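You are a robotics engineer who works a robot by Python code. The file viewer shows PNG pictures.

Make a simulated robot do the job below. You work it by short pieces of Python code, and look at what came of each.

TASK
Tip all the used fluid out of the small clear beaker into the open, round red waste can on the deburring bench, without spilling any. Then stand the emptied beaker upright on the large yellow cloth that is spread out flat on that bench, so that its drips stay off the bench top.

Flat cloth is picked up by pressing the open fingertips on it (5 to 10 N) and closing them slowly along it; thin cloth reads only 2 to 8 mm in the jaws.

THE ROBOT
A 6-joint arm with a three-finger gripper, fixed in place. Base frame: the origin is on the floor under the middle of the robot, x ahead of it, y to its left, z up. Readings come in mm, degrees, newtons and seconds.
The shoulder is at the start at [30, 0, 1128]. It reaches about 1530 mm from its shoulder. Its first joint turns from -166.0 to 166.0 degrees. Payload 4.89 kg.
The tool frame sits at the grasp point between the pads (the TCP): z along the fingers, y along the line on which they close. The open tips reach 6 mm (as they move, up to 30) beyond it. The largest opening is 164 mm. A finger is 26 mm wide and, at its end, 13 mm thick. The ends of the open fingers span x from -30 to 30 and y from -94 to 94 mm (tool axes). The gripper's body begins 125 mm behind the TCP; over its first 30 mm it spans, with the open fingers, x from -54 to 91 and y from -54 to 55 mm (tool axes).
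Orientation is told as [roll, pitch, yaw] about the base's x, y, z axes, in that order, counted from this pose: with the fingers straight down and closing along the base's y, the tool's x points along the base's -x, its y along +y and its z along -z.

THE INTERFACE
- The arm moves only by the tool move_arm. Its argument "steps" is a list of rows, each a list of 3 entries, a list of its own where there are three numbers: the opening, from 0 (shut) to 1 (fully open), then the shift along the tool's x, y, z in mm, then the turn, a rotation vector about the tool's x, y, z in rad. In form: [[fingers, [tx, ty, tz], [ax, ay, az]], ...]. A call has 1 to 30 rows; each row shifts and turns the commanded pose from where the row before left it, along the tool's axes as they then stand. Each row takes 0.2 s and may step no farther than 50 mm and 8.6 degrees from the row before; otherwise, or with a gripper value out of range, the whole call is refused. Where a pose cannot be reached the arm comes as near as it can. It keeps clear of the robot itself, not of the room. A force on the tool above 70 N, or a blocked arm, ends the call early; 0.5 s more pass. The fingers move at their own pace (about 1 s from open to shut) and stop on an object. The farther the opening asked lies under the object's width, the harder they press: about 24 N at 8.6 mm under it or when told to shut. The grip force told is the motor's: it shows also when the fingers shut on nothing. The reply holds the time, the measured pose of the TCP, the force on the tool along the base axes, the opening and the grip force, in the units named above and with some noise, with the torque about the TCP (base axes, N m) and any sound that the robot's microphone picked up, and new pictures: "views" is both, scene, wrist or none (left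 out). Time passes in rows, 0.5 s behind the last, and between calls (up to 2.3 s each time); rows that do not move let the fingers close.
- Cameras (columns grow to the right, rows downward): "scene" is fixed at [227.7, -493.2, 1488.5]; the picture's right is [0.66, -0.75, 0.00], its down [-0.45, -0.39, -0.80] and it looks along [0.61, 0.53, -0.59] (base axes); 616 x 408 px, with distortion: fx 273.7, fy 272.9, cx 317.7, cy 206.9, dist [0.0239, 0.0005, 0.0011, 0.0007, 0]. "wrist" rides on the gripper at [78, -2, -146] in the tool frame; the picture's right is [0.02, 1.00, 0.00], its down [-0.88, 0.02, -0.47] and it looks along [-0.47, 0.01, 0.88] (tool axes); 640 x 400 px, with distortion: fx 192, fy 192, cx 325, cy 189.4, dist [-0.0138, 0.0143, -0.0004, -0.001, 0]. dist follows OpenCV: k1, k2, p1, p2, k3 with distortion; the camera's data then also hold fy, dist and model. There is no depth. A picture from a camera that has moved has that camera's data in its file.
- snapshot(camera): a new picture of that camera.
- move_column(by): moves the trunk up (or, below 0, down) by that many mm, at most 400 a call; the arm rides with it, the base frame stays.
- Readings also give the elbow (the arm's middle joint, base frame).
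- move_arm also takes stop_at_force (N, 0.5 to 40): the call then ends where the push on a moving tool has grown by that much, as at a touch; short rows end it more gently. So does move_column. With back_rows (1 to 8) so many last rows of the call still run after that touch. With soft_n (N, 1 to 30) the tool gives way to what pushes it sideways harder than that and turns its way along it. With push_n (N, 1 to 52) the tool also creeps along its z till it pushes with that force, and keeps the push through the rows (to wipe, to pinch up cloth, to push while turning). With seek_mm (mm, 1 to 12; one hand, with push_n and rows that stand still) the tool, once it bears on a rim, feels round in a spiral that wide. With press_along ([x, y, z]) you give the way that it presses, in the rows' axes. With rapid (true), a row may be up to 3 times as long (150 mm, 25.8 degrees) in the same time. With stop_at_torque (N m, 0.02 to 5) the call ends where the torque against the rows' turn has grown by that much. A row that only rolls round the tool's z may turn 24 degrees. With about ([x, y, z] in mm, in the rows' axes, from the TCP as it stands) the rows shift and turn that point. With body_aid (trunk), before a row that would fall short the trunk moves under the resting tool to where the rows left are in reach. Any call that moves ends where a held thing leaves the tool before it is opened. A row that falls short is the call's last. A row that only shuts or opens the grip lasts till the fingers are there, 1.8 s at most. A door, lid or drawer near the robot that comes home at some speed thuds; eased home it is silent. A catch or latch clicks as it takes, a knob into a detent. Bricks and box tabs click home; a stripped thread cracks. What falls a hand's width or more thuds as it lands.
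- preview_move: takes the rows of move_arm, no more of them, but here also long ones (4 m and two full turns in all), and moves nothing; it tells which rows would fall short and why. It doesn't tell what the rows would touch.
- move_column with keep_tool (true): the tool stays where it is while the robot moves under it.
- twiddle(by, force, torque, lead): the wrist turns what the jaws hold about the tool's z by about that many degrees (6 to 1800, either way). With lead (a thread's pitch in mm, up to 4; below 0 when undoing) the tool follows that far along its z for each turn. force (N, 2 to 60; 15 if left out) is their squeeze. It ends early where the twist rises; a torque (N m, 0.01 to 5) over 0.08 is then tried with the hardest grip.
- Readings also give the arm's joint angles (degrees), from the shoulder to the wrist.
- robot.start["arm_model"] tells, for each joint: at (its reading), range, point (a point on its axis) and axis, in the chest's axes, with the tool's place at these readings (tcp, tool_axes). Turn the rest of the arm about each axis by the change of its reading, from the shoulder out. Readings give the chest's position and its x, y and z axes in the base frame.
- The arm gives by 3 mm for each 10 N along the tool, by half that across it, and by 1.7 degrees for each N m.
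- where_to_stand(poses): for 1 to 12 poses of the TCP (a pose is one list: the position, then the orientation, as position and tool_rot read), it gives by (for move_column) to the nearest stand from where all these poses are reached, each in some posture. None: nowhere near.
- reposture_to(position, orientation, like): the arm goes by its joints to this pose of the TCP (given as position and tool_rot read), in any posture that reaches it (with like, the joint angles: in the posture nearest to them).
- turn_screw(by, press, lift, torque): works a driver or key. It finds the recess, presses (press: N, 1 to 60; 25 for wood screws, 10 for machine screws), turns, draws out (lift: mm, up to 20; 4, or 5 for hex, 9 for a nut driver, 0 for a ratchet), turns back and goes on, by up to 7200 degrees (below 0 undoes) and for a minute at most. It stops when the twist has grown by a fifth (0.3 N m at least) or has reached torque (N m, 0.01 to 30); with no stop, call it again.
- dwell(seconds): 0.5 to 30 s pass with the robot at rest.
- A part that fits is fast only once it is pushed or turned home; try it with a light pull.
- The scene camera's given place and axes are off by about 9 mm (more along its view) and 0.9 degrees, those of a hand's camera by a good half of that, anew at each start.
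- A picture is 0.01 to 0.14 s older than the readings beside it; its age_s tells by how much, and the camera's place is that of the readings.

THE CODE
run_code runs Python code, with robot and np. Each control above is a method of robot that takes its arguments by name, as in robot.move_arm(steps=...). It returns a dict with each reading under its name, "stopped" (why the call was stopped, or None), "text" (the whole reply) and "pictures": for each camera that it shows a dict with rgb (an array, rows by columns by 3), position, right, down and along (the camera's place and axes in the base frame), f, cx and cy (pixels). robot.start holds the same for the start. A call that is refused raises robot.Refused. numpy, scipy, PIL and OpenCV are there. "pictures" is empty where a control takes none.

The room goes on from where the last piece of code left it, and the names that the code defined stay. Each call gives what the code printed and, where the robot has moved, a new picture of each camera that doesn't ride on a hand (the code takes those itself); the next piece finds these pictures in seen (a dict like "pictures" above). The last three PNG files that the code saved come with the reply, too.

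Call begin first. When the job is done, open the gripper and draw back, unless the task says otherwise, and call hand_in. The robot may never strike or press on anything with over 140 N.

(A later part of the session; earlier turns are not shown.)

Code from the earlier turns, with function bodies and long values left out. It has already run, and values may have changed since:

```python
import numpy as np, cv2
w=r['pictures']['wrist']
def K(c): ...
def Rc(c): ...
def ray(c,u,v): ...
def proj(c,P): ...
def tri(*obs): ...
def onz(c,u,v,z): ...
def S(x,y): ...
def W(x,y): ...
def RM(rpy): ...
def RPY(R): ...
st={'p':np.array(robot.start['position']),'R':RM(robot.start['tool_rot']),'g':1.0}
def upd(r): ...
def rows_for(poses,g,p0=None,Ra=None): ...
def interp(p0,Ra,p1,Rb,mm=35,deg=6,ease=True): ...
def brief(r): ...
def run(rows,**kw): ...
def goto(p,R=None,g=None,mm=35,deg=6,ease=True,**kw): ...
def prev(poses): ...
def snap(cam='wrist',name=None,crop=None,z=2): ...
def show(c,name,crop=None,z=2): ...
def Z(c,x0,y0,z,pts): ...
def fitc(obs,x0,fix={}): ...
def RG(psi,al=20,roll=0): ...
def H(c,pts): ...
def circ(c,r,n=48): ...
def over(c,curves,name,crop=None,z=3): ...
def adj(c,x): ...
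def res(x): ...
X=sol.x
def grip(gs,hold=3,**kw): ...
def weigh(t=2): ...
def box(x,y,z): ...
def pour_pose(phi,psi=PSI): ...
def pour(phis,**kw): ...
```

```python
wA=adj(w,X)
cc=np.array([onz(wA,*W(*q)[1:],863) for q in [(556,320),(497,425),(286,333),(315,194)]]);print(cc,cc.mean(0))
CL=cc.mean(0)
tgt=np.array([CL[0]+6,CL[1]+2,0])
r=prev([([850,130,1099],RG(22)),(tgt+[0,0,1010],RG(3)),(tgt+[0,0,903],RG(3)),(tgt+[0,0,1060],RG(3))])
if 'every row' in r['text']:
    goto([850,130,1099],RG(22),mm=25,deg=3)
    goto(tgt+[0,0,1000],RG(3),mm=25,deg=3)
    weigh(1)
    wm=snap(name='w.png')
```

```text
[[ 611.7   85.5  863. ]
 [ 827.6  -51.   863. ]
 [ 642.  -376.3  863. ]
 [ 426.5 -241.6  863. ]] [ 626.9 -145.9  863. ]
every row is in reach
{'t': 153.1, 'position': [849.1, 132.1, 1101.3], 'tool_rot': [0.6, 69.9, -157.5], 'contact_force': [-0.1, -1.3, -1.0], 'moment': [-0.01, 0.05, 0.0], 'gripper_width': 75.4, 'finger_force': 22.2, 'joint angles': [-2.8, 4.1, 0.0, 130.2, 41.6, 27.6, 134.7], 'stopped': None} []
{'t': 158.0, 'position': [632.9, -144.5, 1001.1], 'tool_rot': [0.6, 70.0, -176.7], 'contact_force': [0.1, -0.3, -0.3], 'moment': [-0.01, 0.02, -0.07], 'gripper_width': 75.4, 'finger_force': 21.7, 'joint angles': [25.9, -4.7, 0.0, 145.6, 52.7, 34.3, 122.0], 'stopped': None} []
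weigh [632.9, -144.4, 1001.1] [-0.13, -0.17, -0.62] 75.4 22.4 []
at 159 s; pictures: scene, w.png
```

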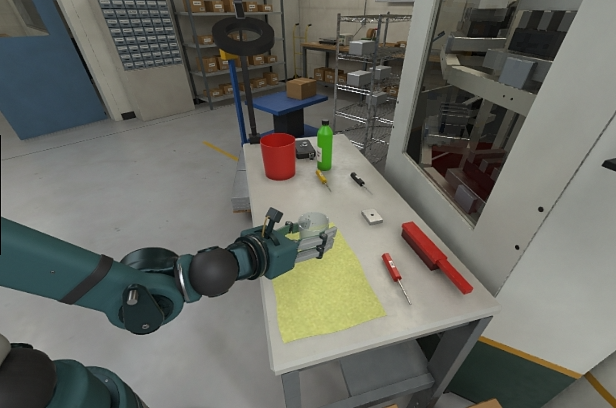

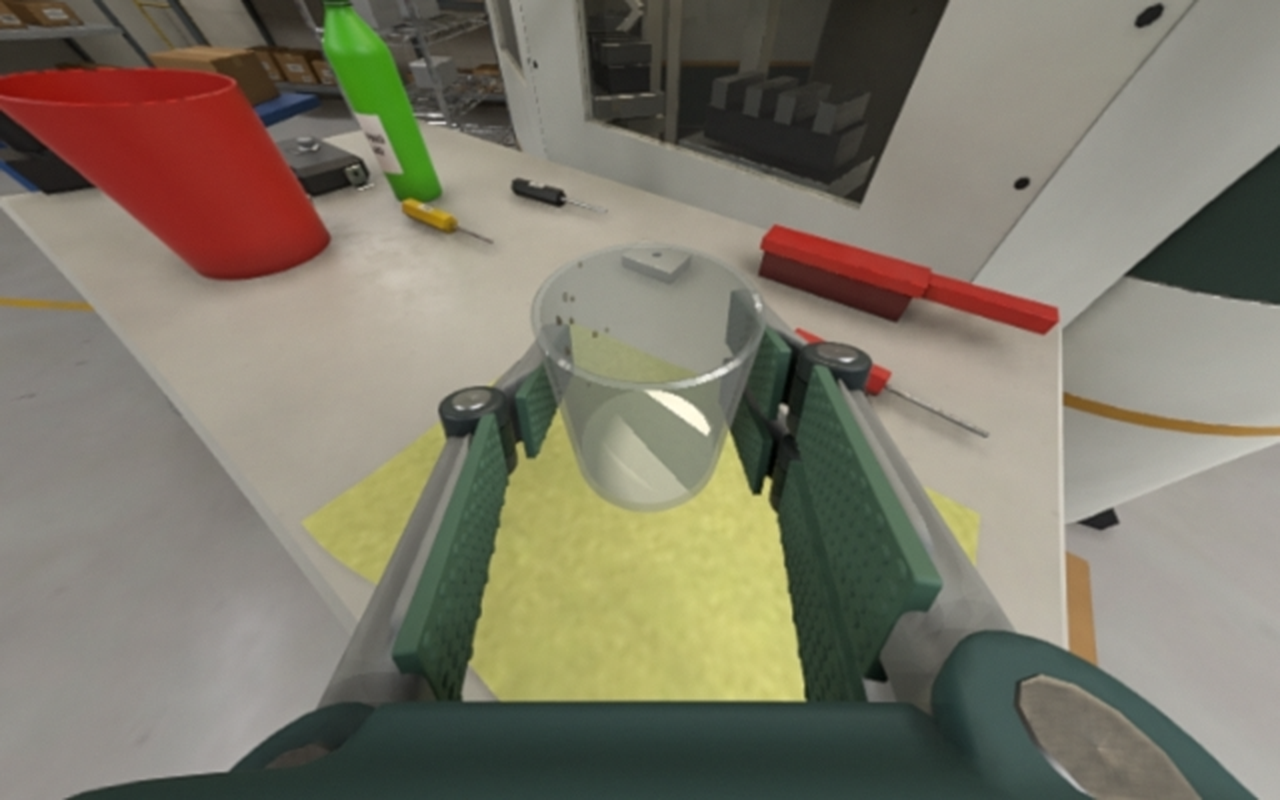

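```python
goto(tgt+[0,0,928],RG(3),mm=15)
goto(tgt+[0,0,904],RG(3),mm=1.2,ease=False,stop_at_force=2.5)
weigh(1.5)
wn=snap(name='w.png')
```

```text
{'t': 160.8, 'position': [631.7, -144.4, 928.9], 'tool_rot': [0.4, 69.9, -176.5], 'contact_force': [-0.8, 0.1, -0.8], 'moment': [0.02, -0.04, 0.06], 'gripper_width': 75.4, 'finger_force': 22.3, 'joint angles': [26.2, 8.6, 0.0, 161.7, 53.2, 35.0, 121.4], 'stopped': None} []
{'t': 164.5, 'position': [633.0, -142.9, 910.3], 'tool_rot': [0.2, 69.7, -176.8], 'contact_force': [0.0, -0.5, 1.5], 'moment': [0.0, -0.07, -0.01], 'gripper_width': 75.4, 'finger_force': 22.0, 'joint angles': [26.0, 12.1, 0.0, 165.5, 52.9, 34.8, 121.8], 'stopped': "stopped in row 16: the force on the tool changed by as much as was asked; the commanded pose now lies on the row's line, as far along as the tool got"} []
weigh [633.0, -143.0, 910.2] [0.13, 0.01, 1.64] 75.4 22.6 []
at 166 s; pictures: scene, w.png
```

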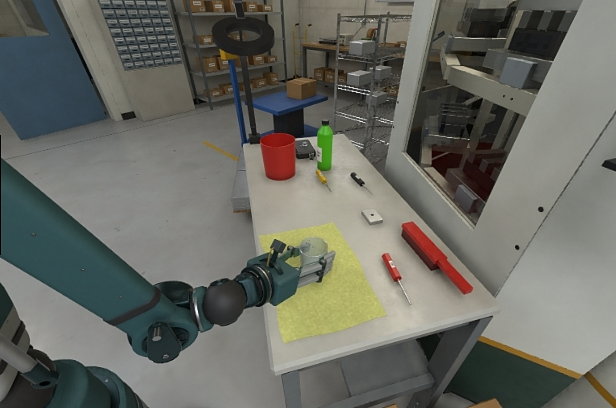

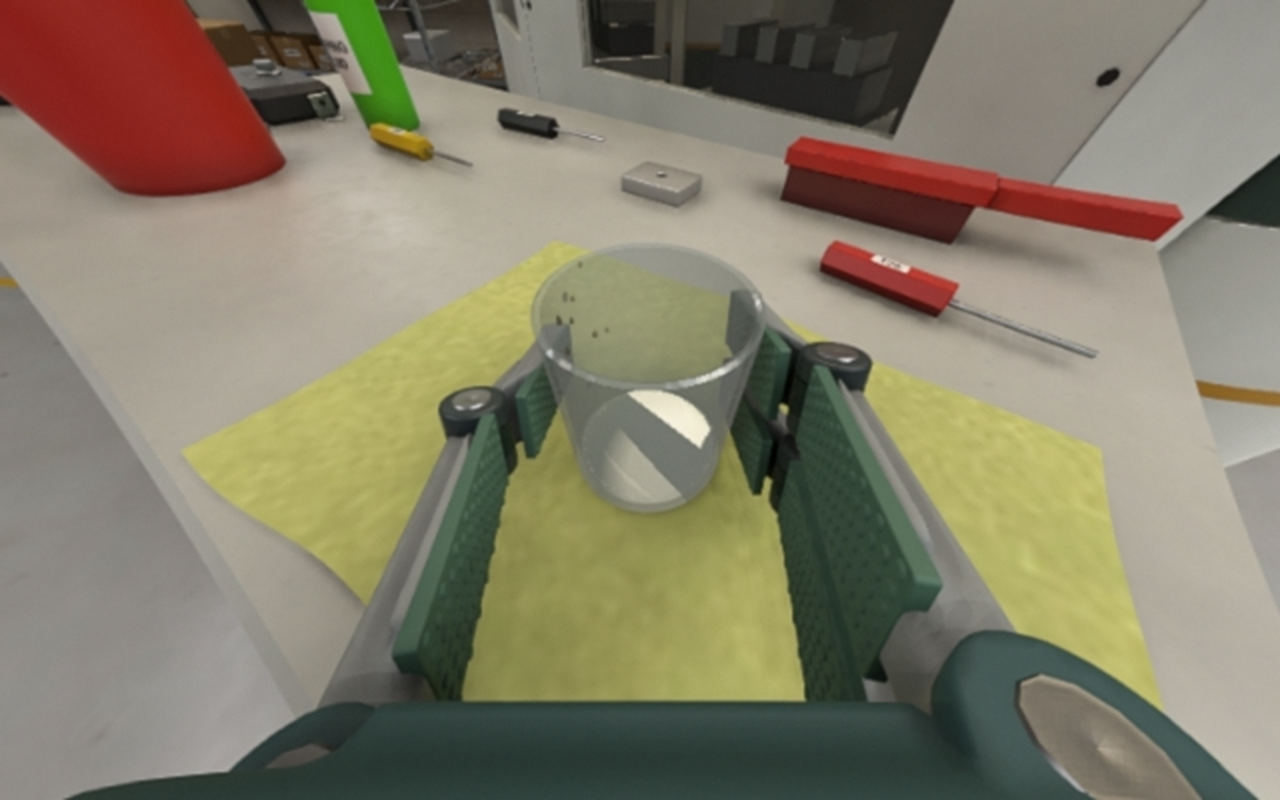

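```python
grip([.42,.45,.48,.51,.55,.62,.72,.85],hold=3)
weigh(1)
wo=snap(name='a.png')
goto(st['p']+[0,0,130],RG(3),mm=15)
wp=snap(name='b.png')
```

```text
{'t': 169.1, 'position': [632.9, -142.9, 910.4], 'tool_rot': [-0.1, 69.9, -176.9], 'contact_force': [-0.6, -0.3, 0.2], 'moment': [0.01, 0.02, 0.01], 'gripper_width': 138.7, 'finger_force': 0.0, 'joint angles': [26.0, 12.1, 0.0, 165.6, 53.0, 34.9, 121.7], 'stopped': None} []
weigh [632.9, -142.9, 910.4] [-0.1, -0.22, 0.14] 138.7 0.0 []
{'t': 173.3, 'position': [632.2, -143.5, 1040.8], 'tool_rot': [-0.1, 69.9, -176.9], 'contact_force': [0.7, -0.6, 1.3], 'moment': [-0.01, -0.01, 0.01], 'gripper_width': 139.3, 'finger_force': 0.0, 'joint angles': [26.1, -10.5, 0.0, 137.5, 53.1, 35.0, 121.7], 'stopped': None} []
at 173 s; pictures: scene, a.png, b.png
```

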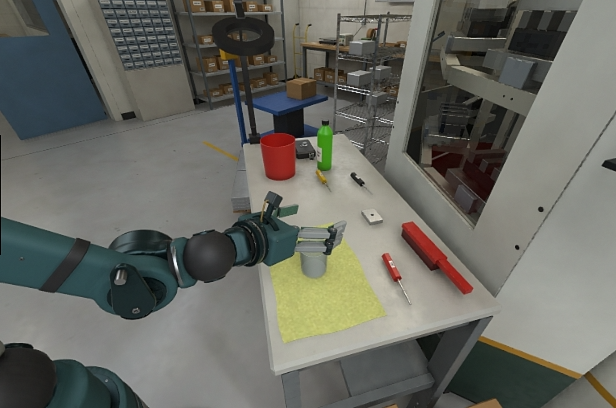

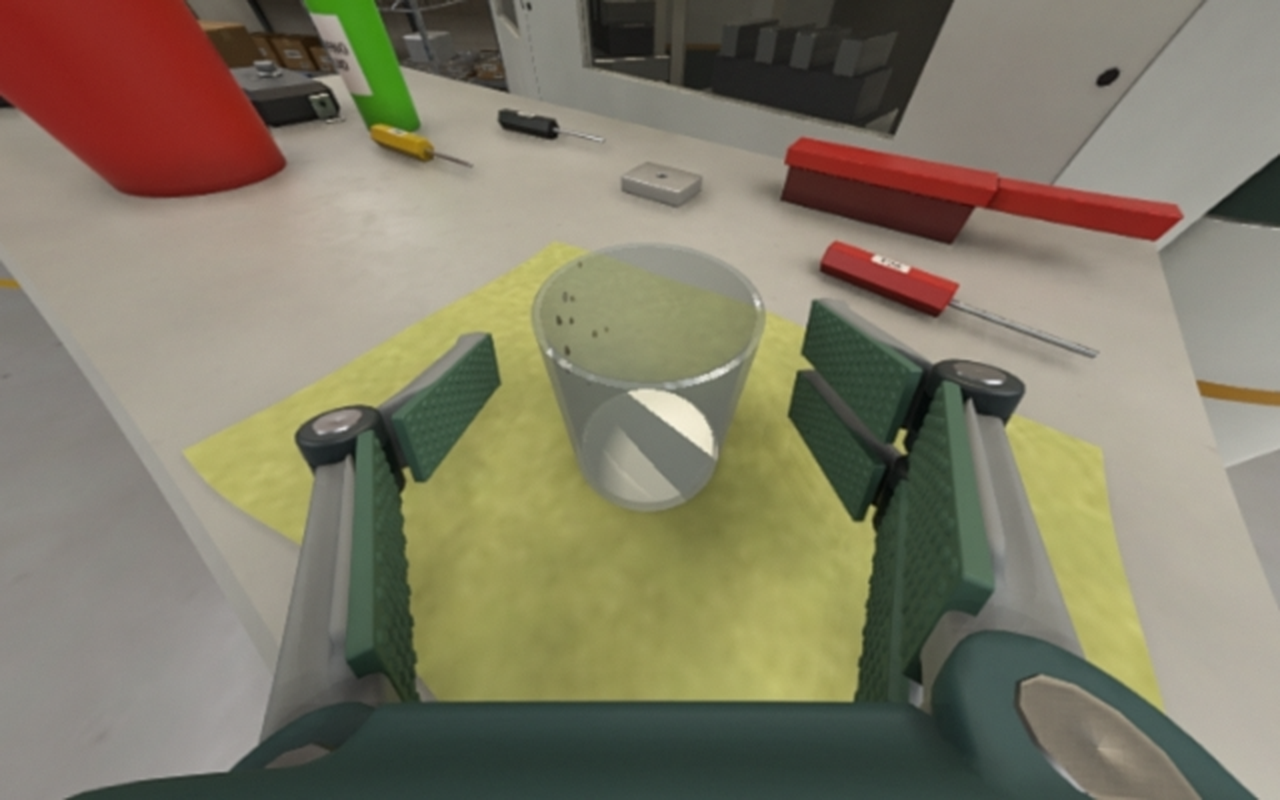

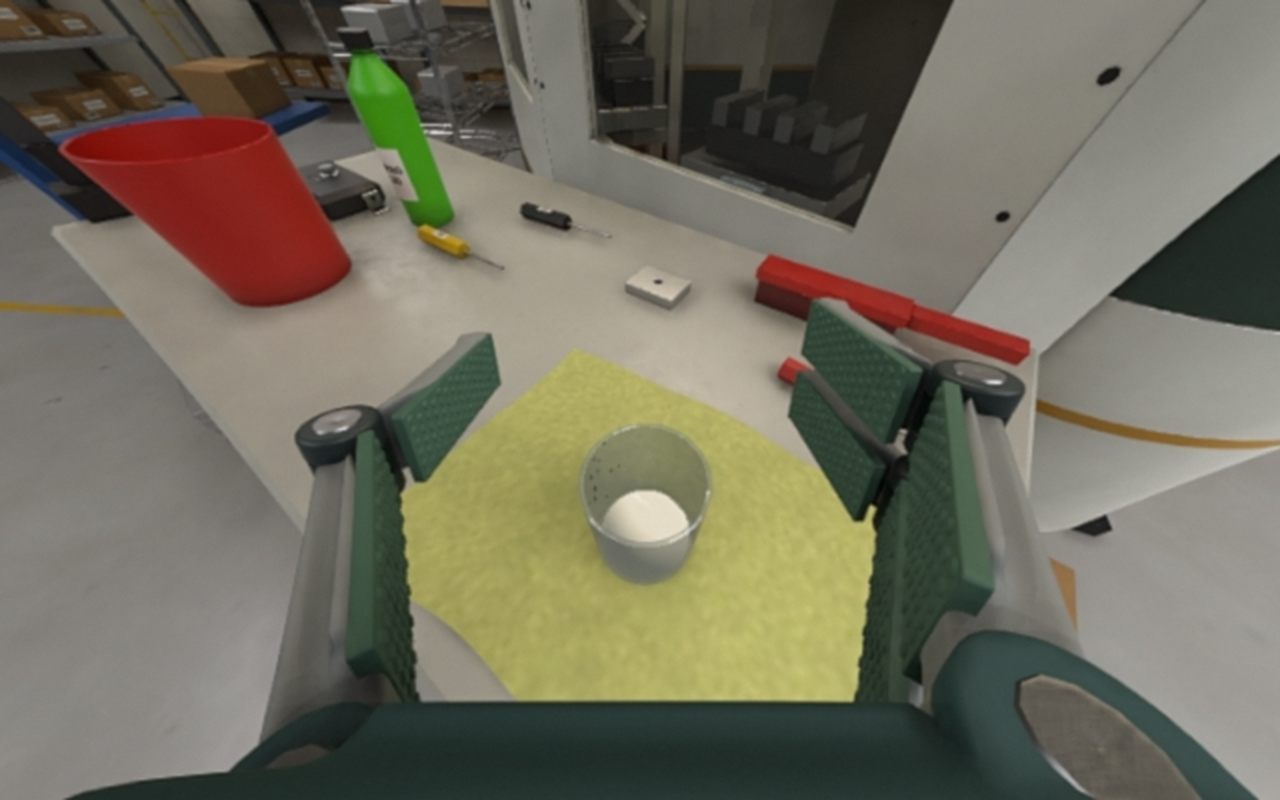

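```python
r=prev([([880,280,1120],RG(35,35)),([600,150,1200],RG(25,45))])
if 'every row' in r['text']:
    goto([880,280,1120],RG(35,35),g=1.0)
    wq=snap(name='a.png',crop=(200,70,480,350),z=4)
    goto([600,150,1200],RG(25,45))
    weigh(2)
    wr=snap(name='b.png')
    s5=snap('scene','c.png',(220,100,520,380),4)
```

```text
every row is in reach
{'t': 178.2, 'position': [884.3, 278.7, 1120.9], 'tool_rot': [0.3, 55.1, -144.9], 'contact_force': [-0.3, -0.3, -0.3], 'moment': [-0.01, 0.01, -0.02], 'gripper_width': 163.8, 'finger_force': 0.1, 'joint angles': [-12.0, 8.4, 0.0, 118.2, 29.0, 40.9, 143.6], 'stopped': None} []
{'t': 181.5, 'position': [596.9, 149.1, 1199.7], 'tool_rot': [-0.3, 45.1, -155.5], 'contact_force': [-0.2, -0.2, 0.7], 'moment': [-0.02, 0.0, 0.02], 'gripper_width': 163.8, 'finger_force': 0.0, 'joint angles': [-9.3, -25.8, 0.0, 99.3, 15.0, 47.0, 158.7], 'stopped': None} []
weigh [597.1, 149.1, 1199.6] [-0.12, 0.15, 0.03] 163.8 0.1 []
at 183 s; pictures: scene, a.png, b.png, c.png
```

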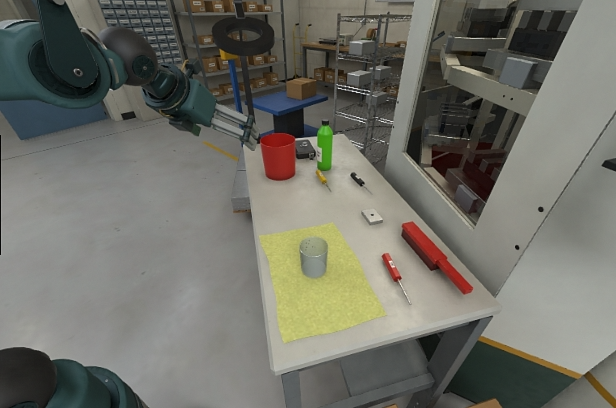

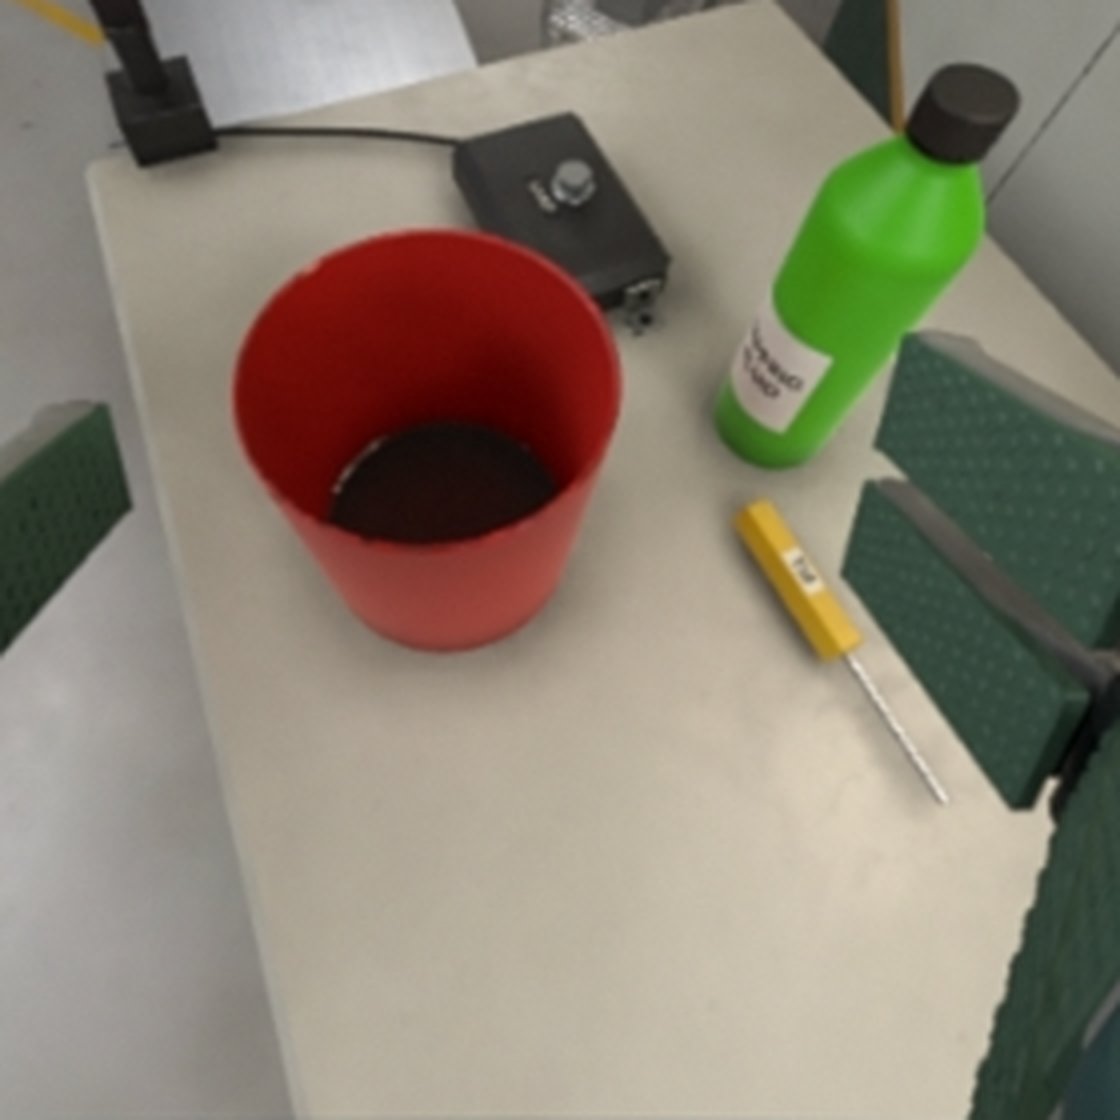

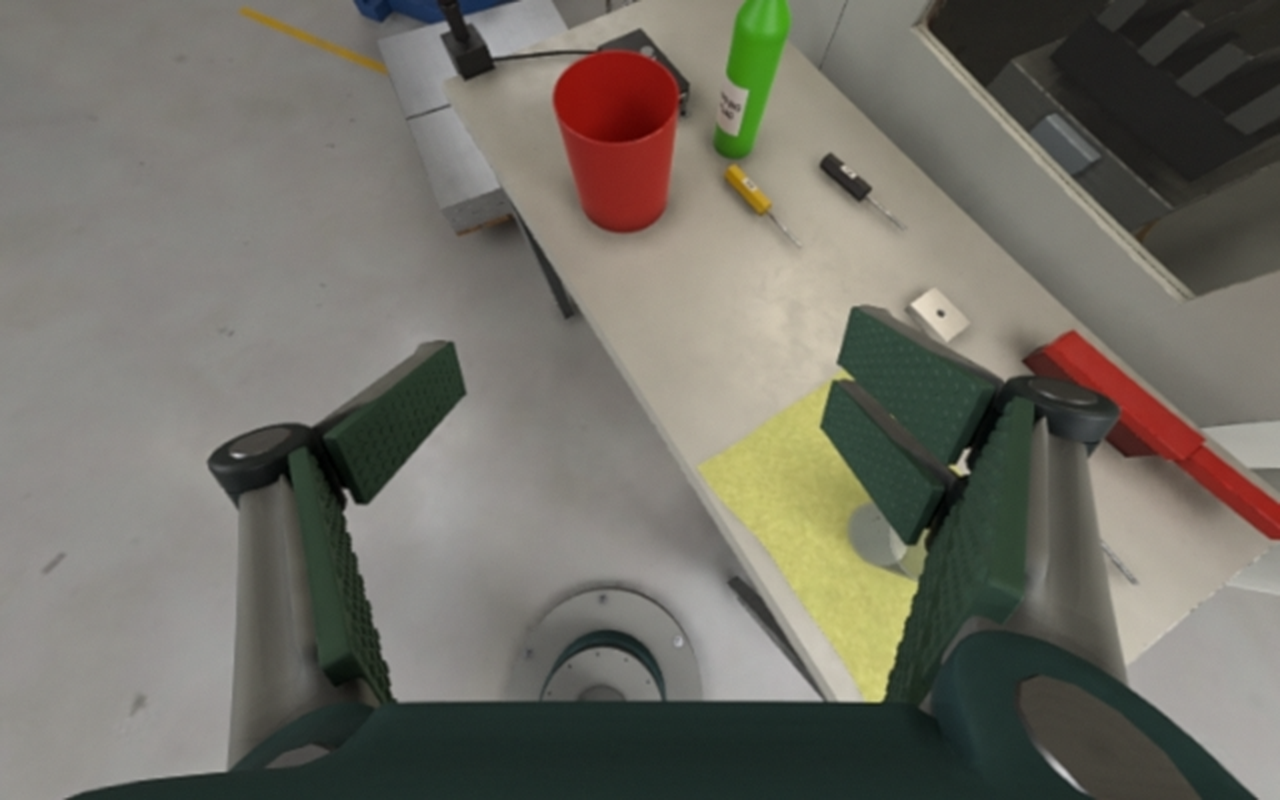

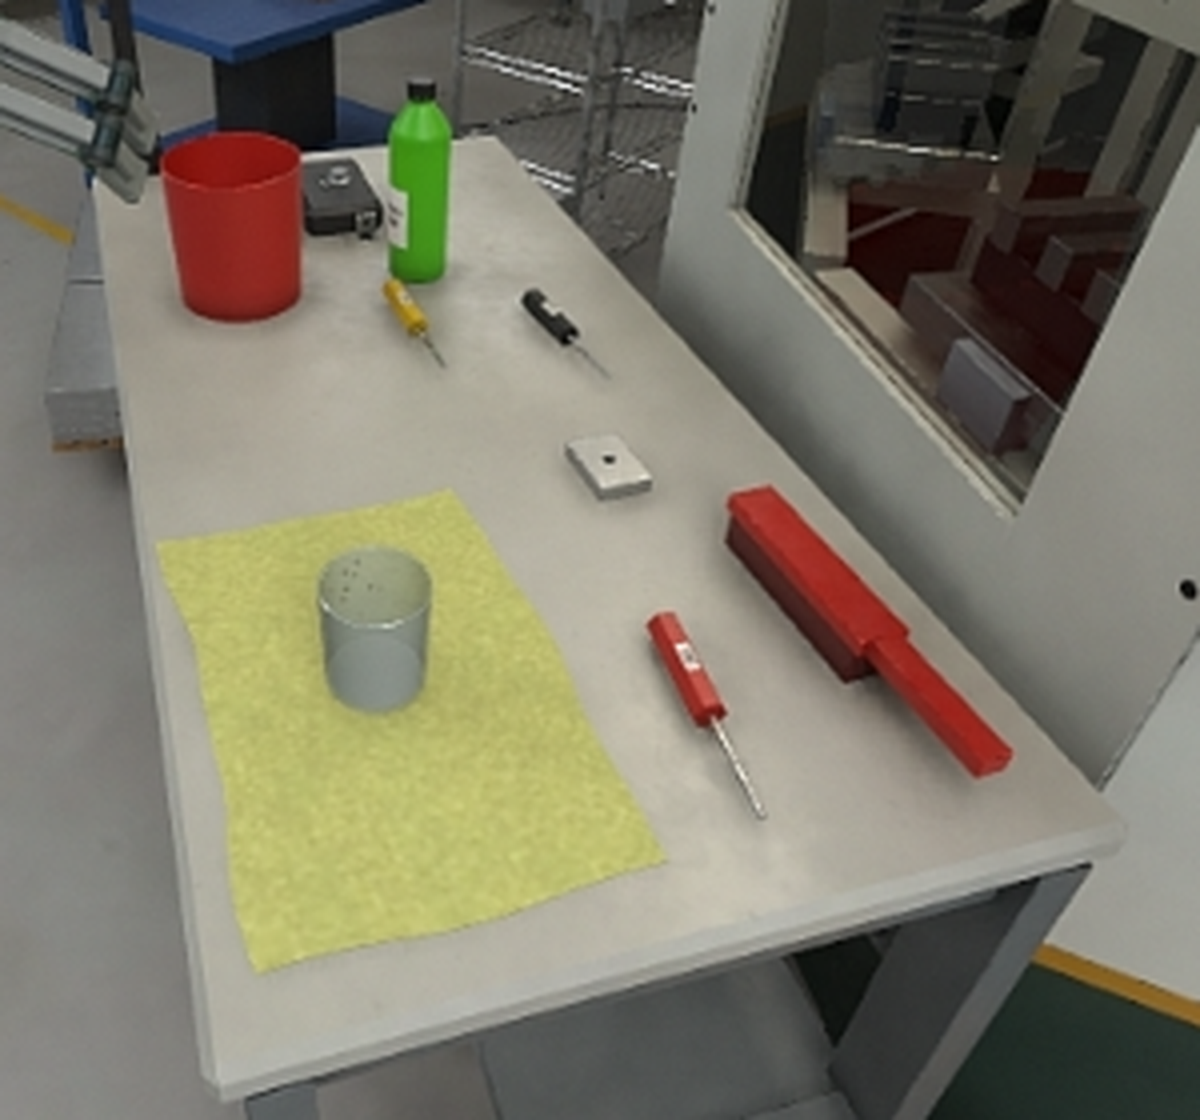

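Request:
hand_in()

```text
Handed in.
```

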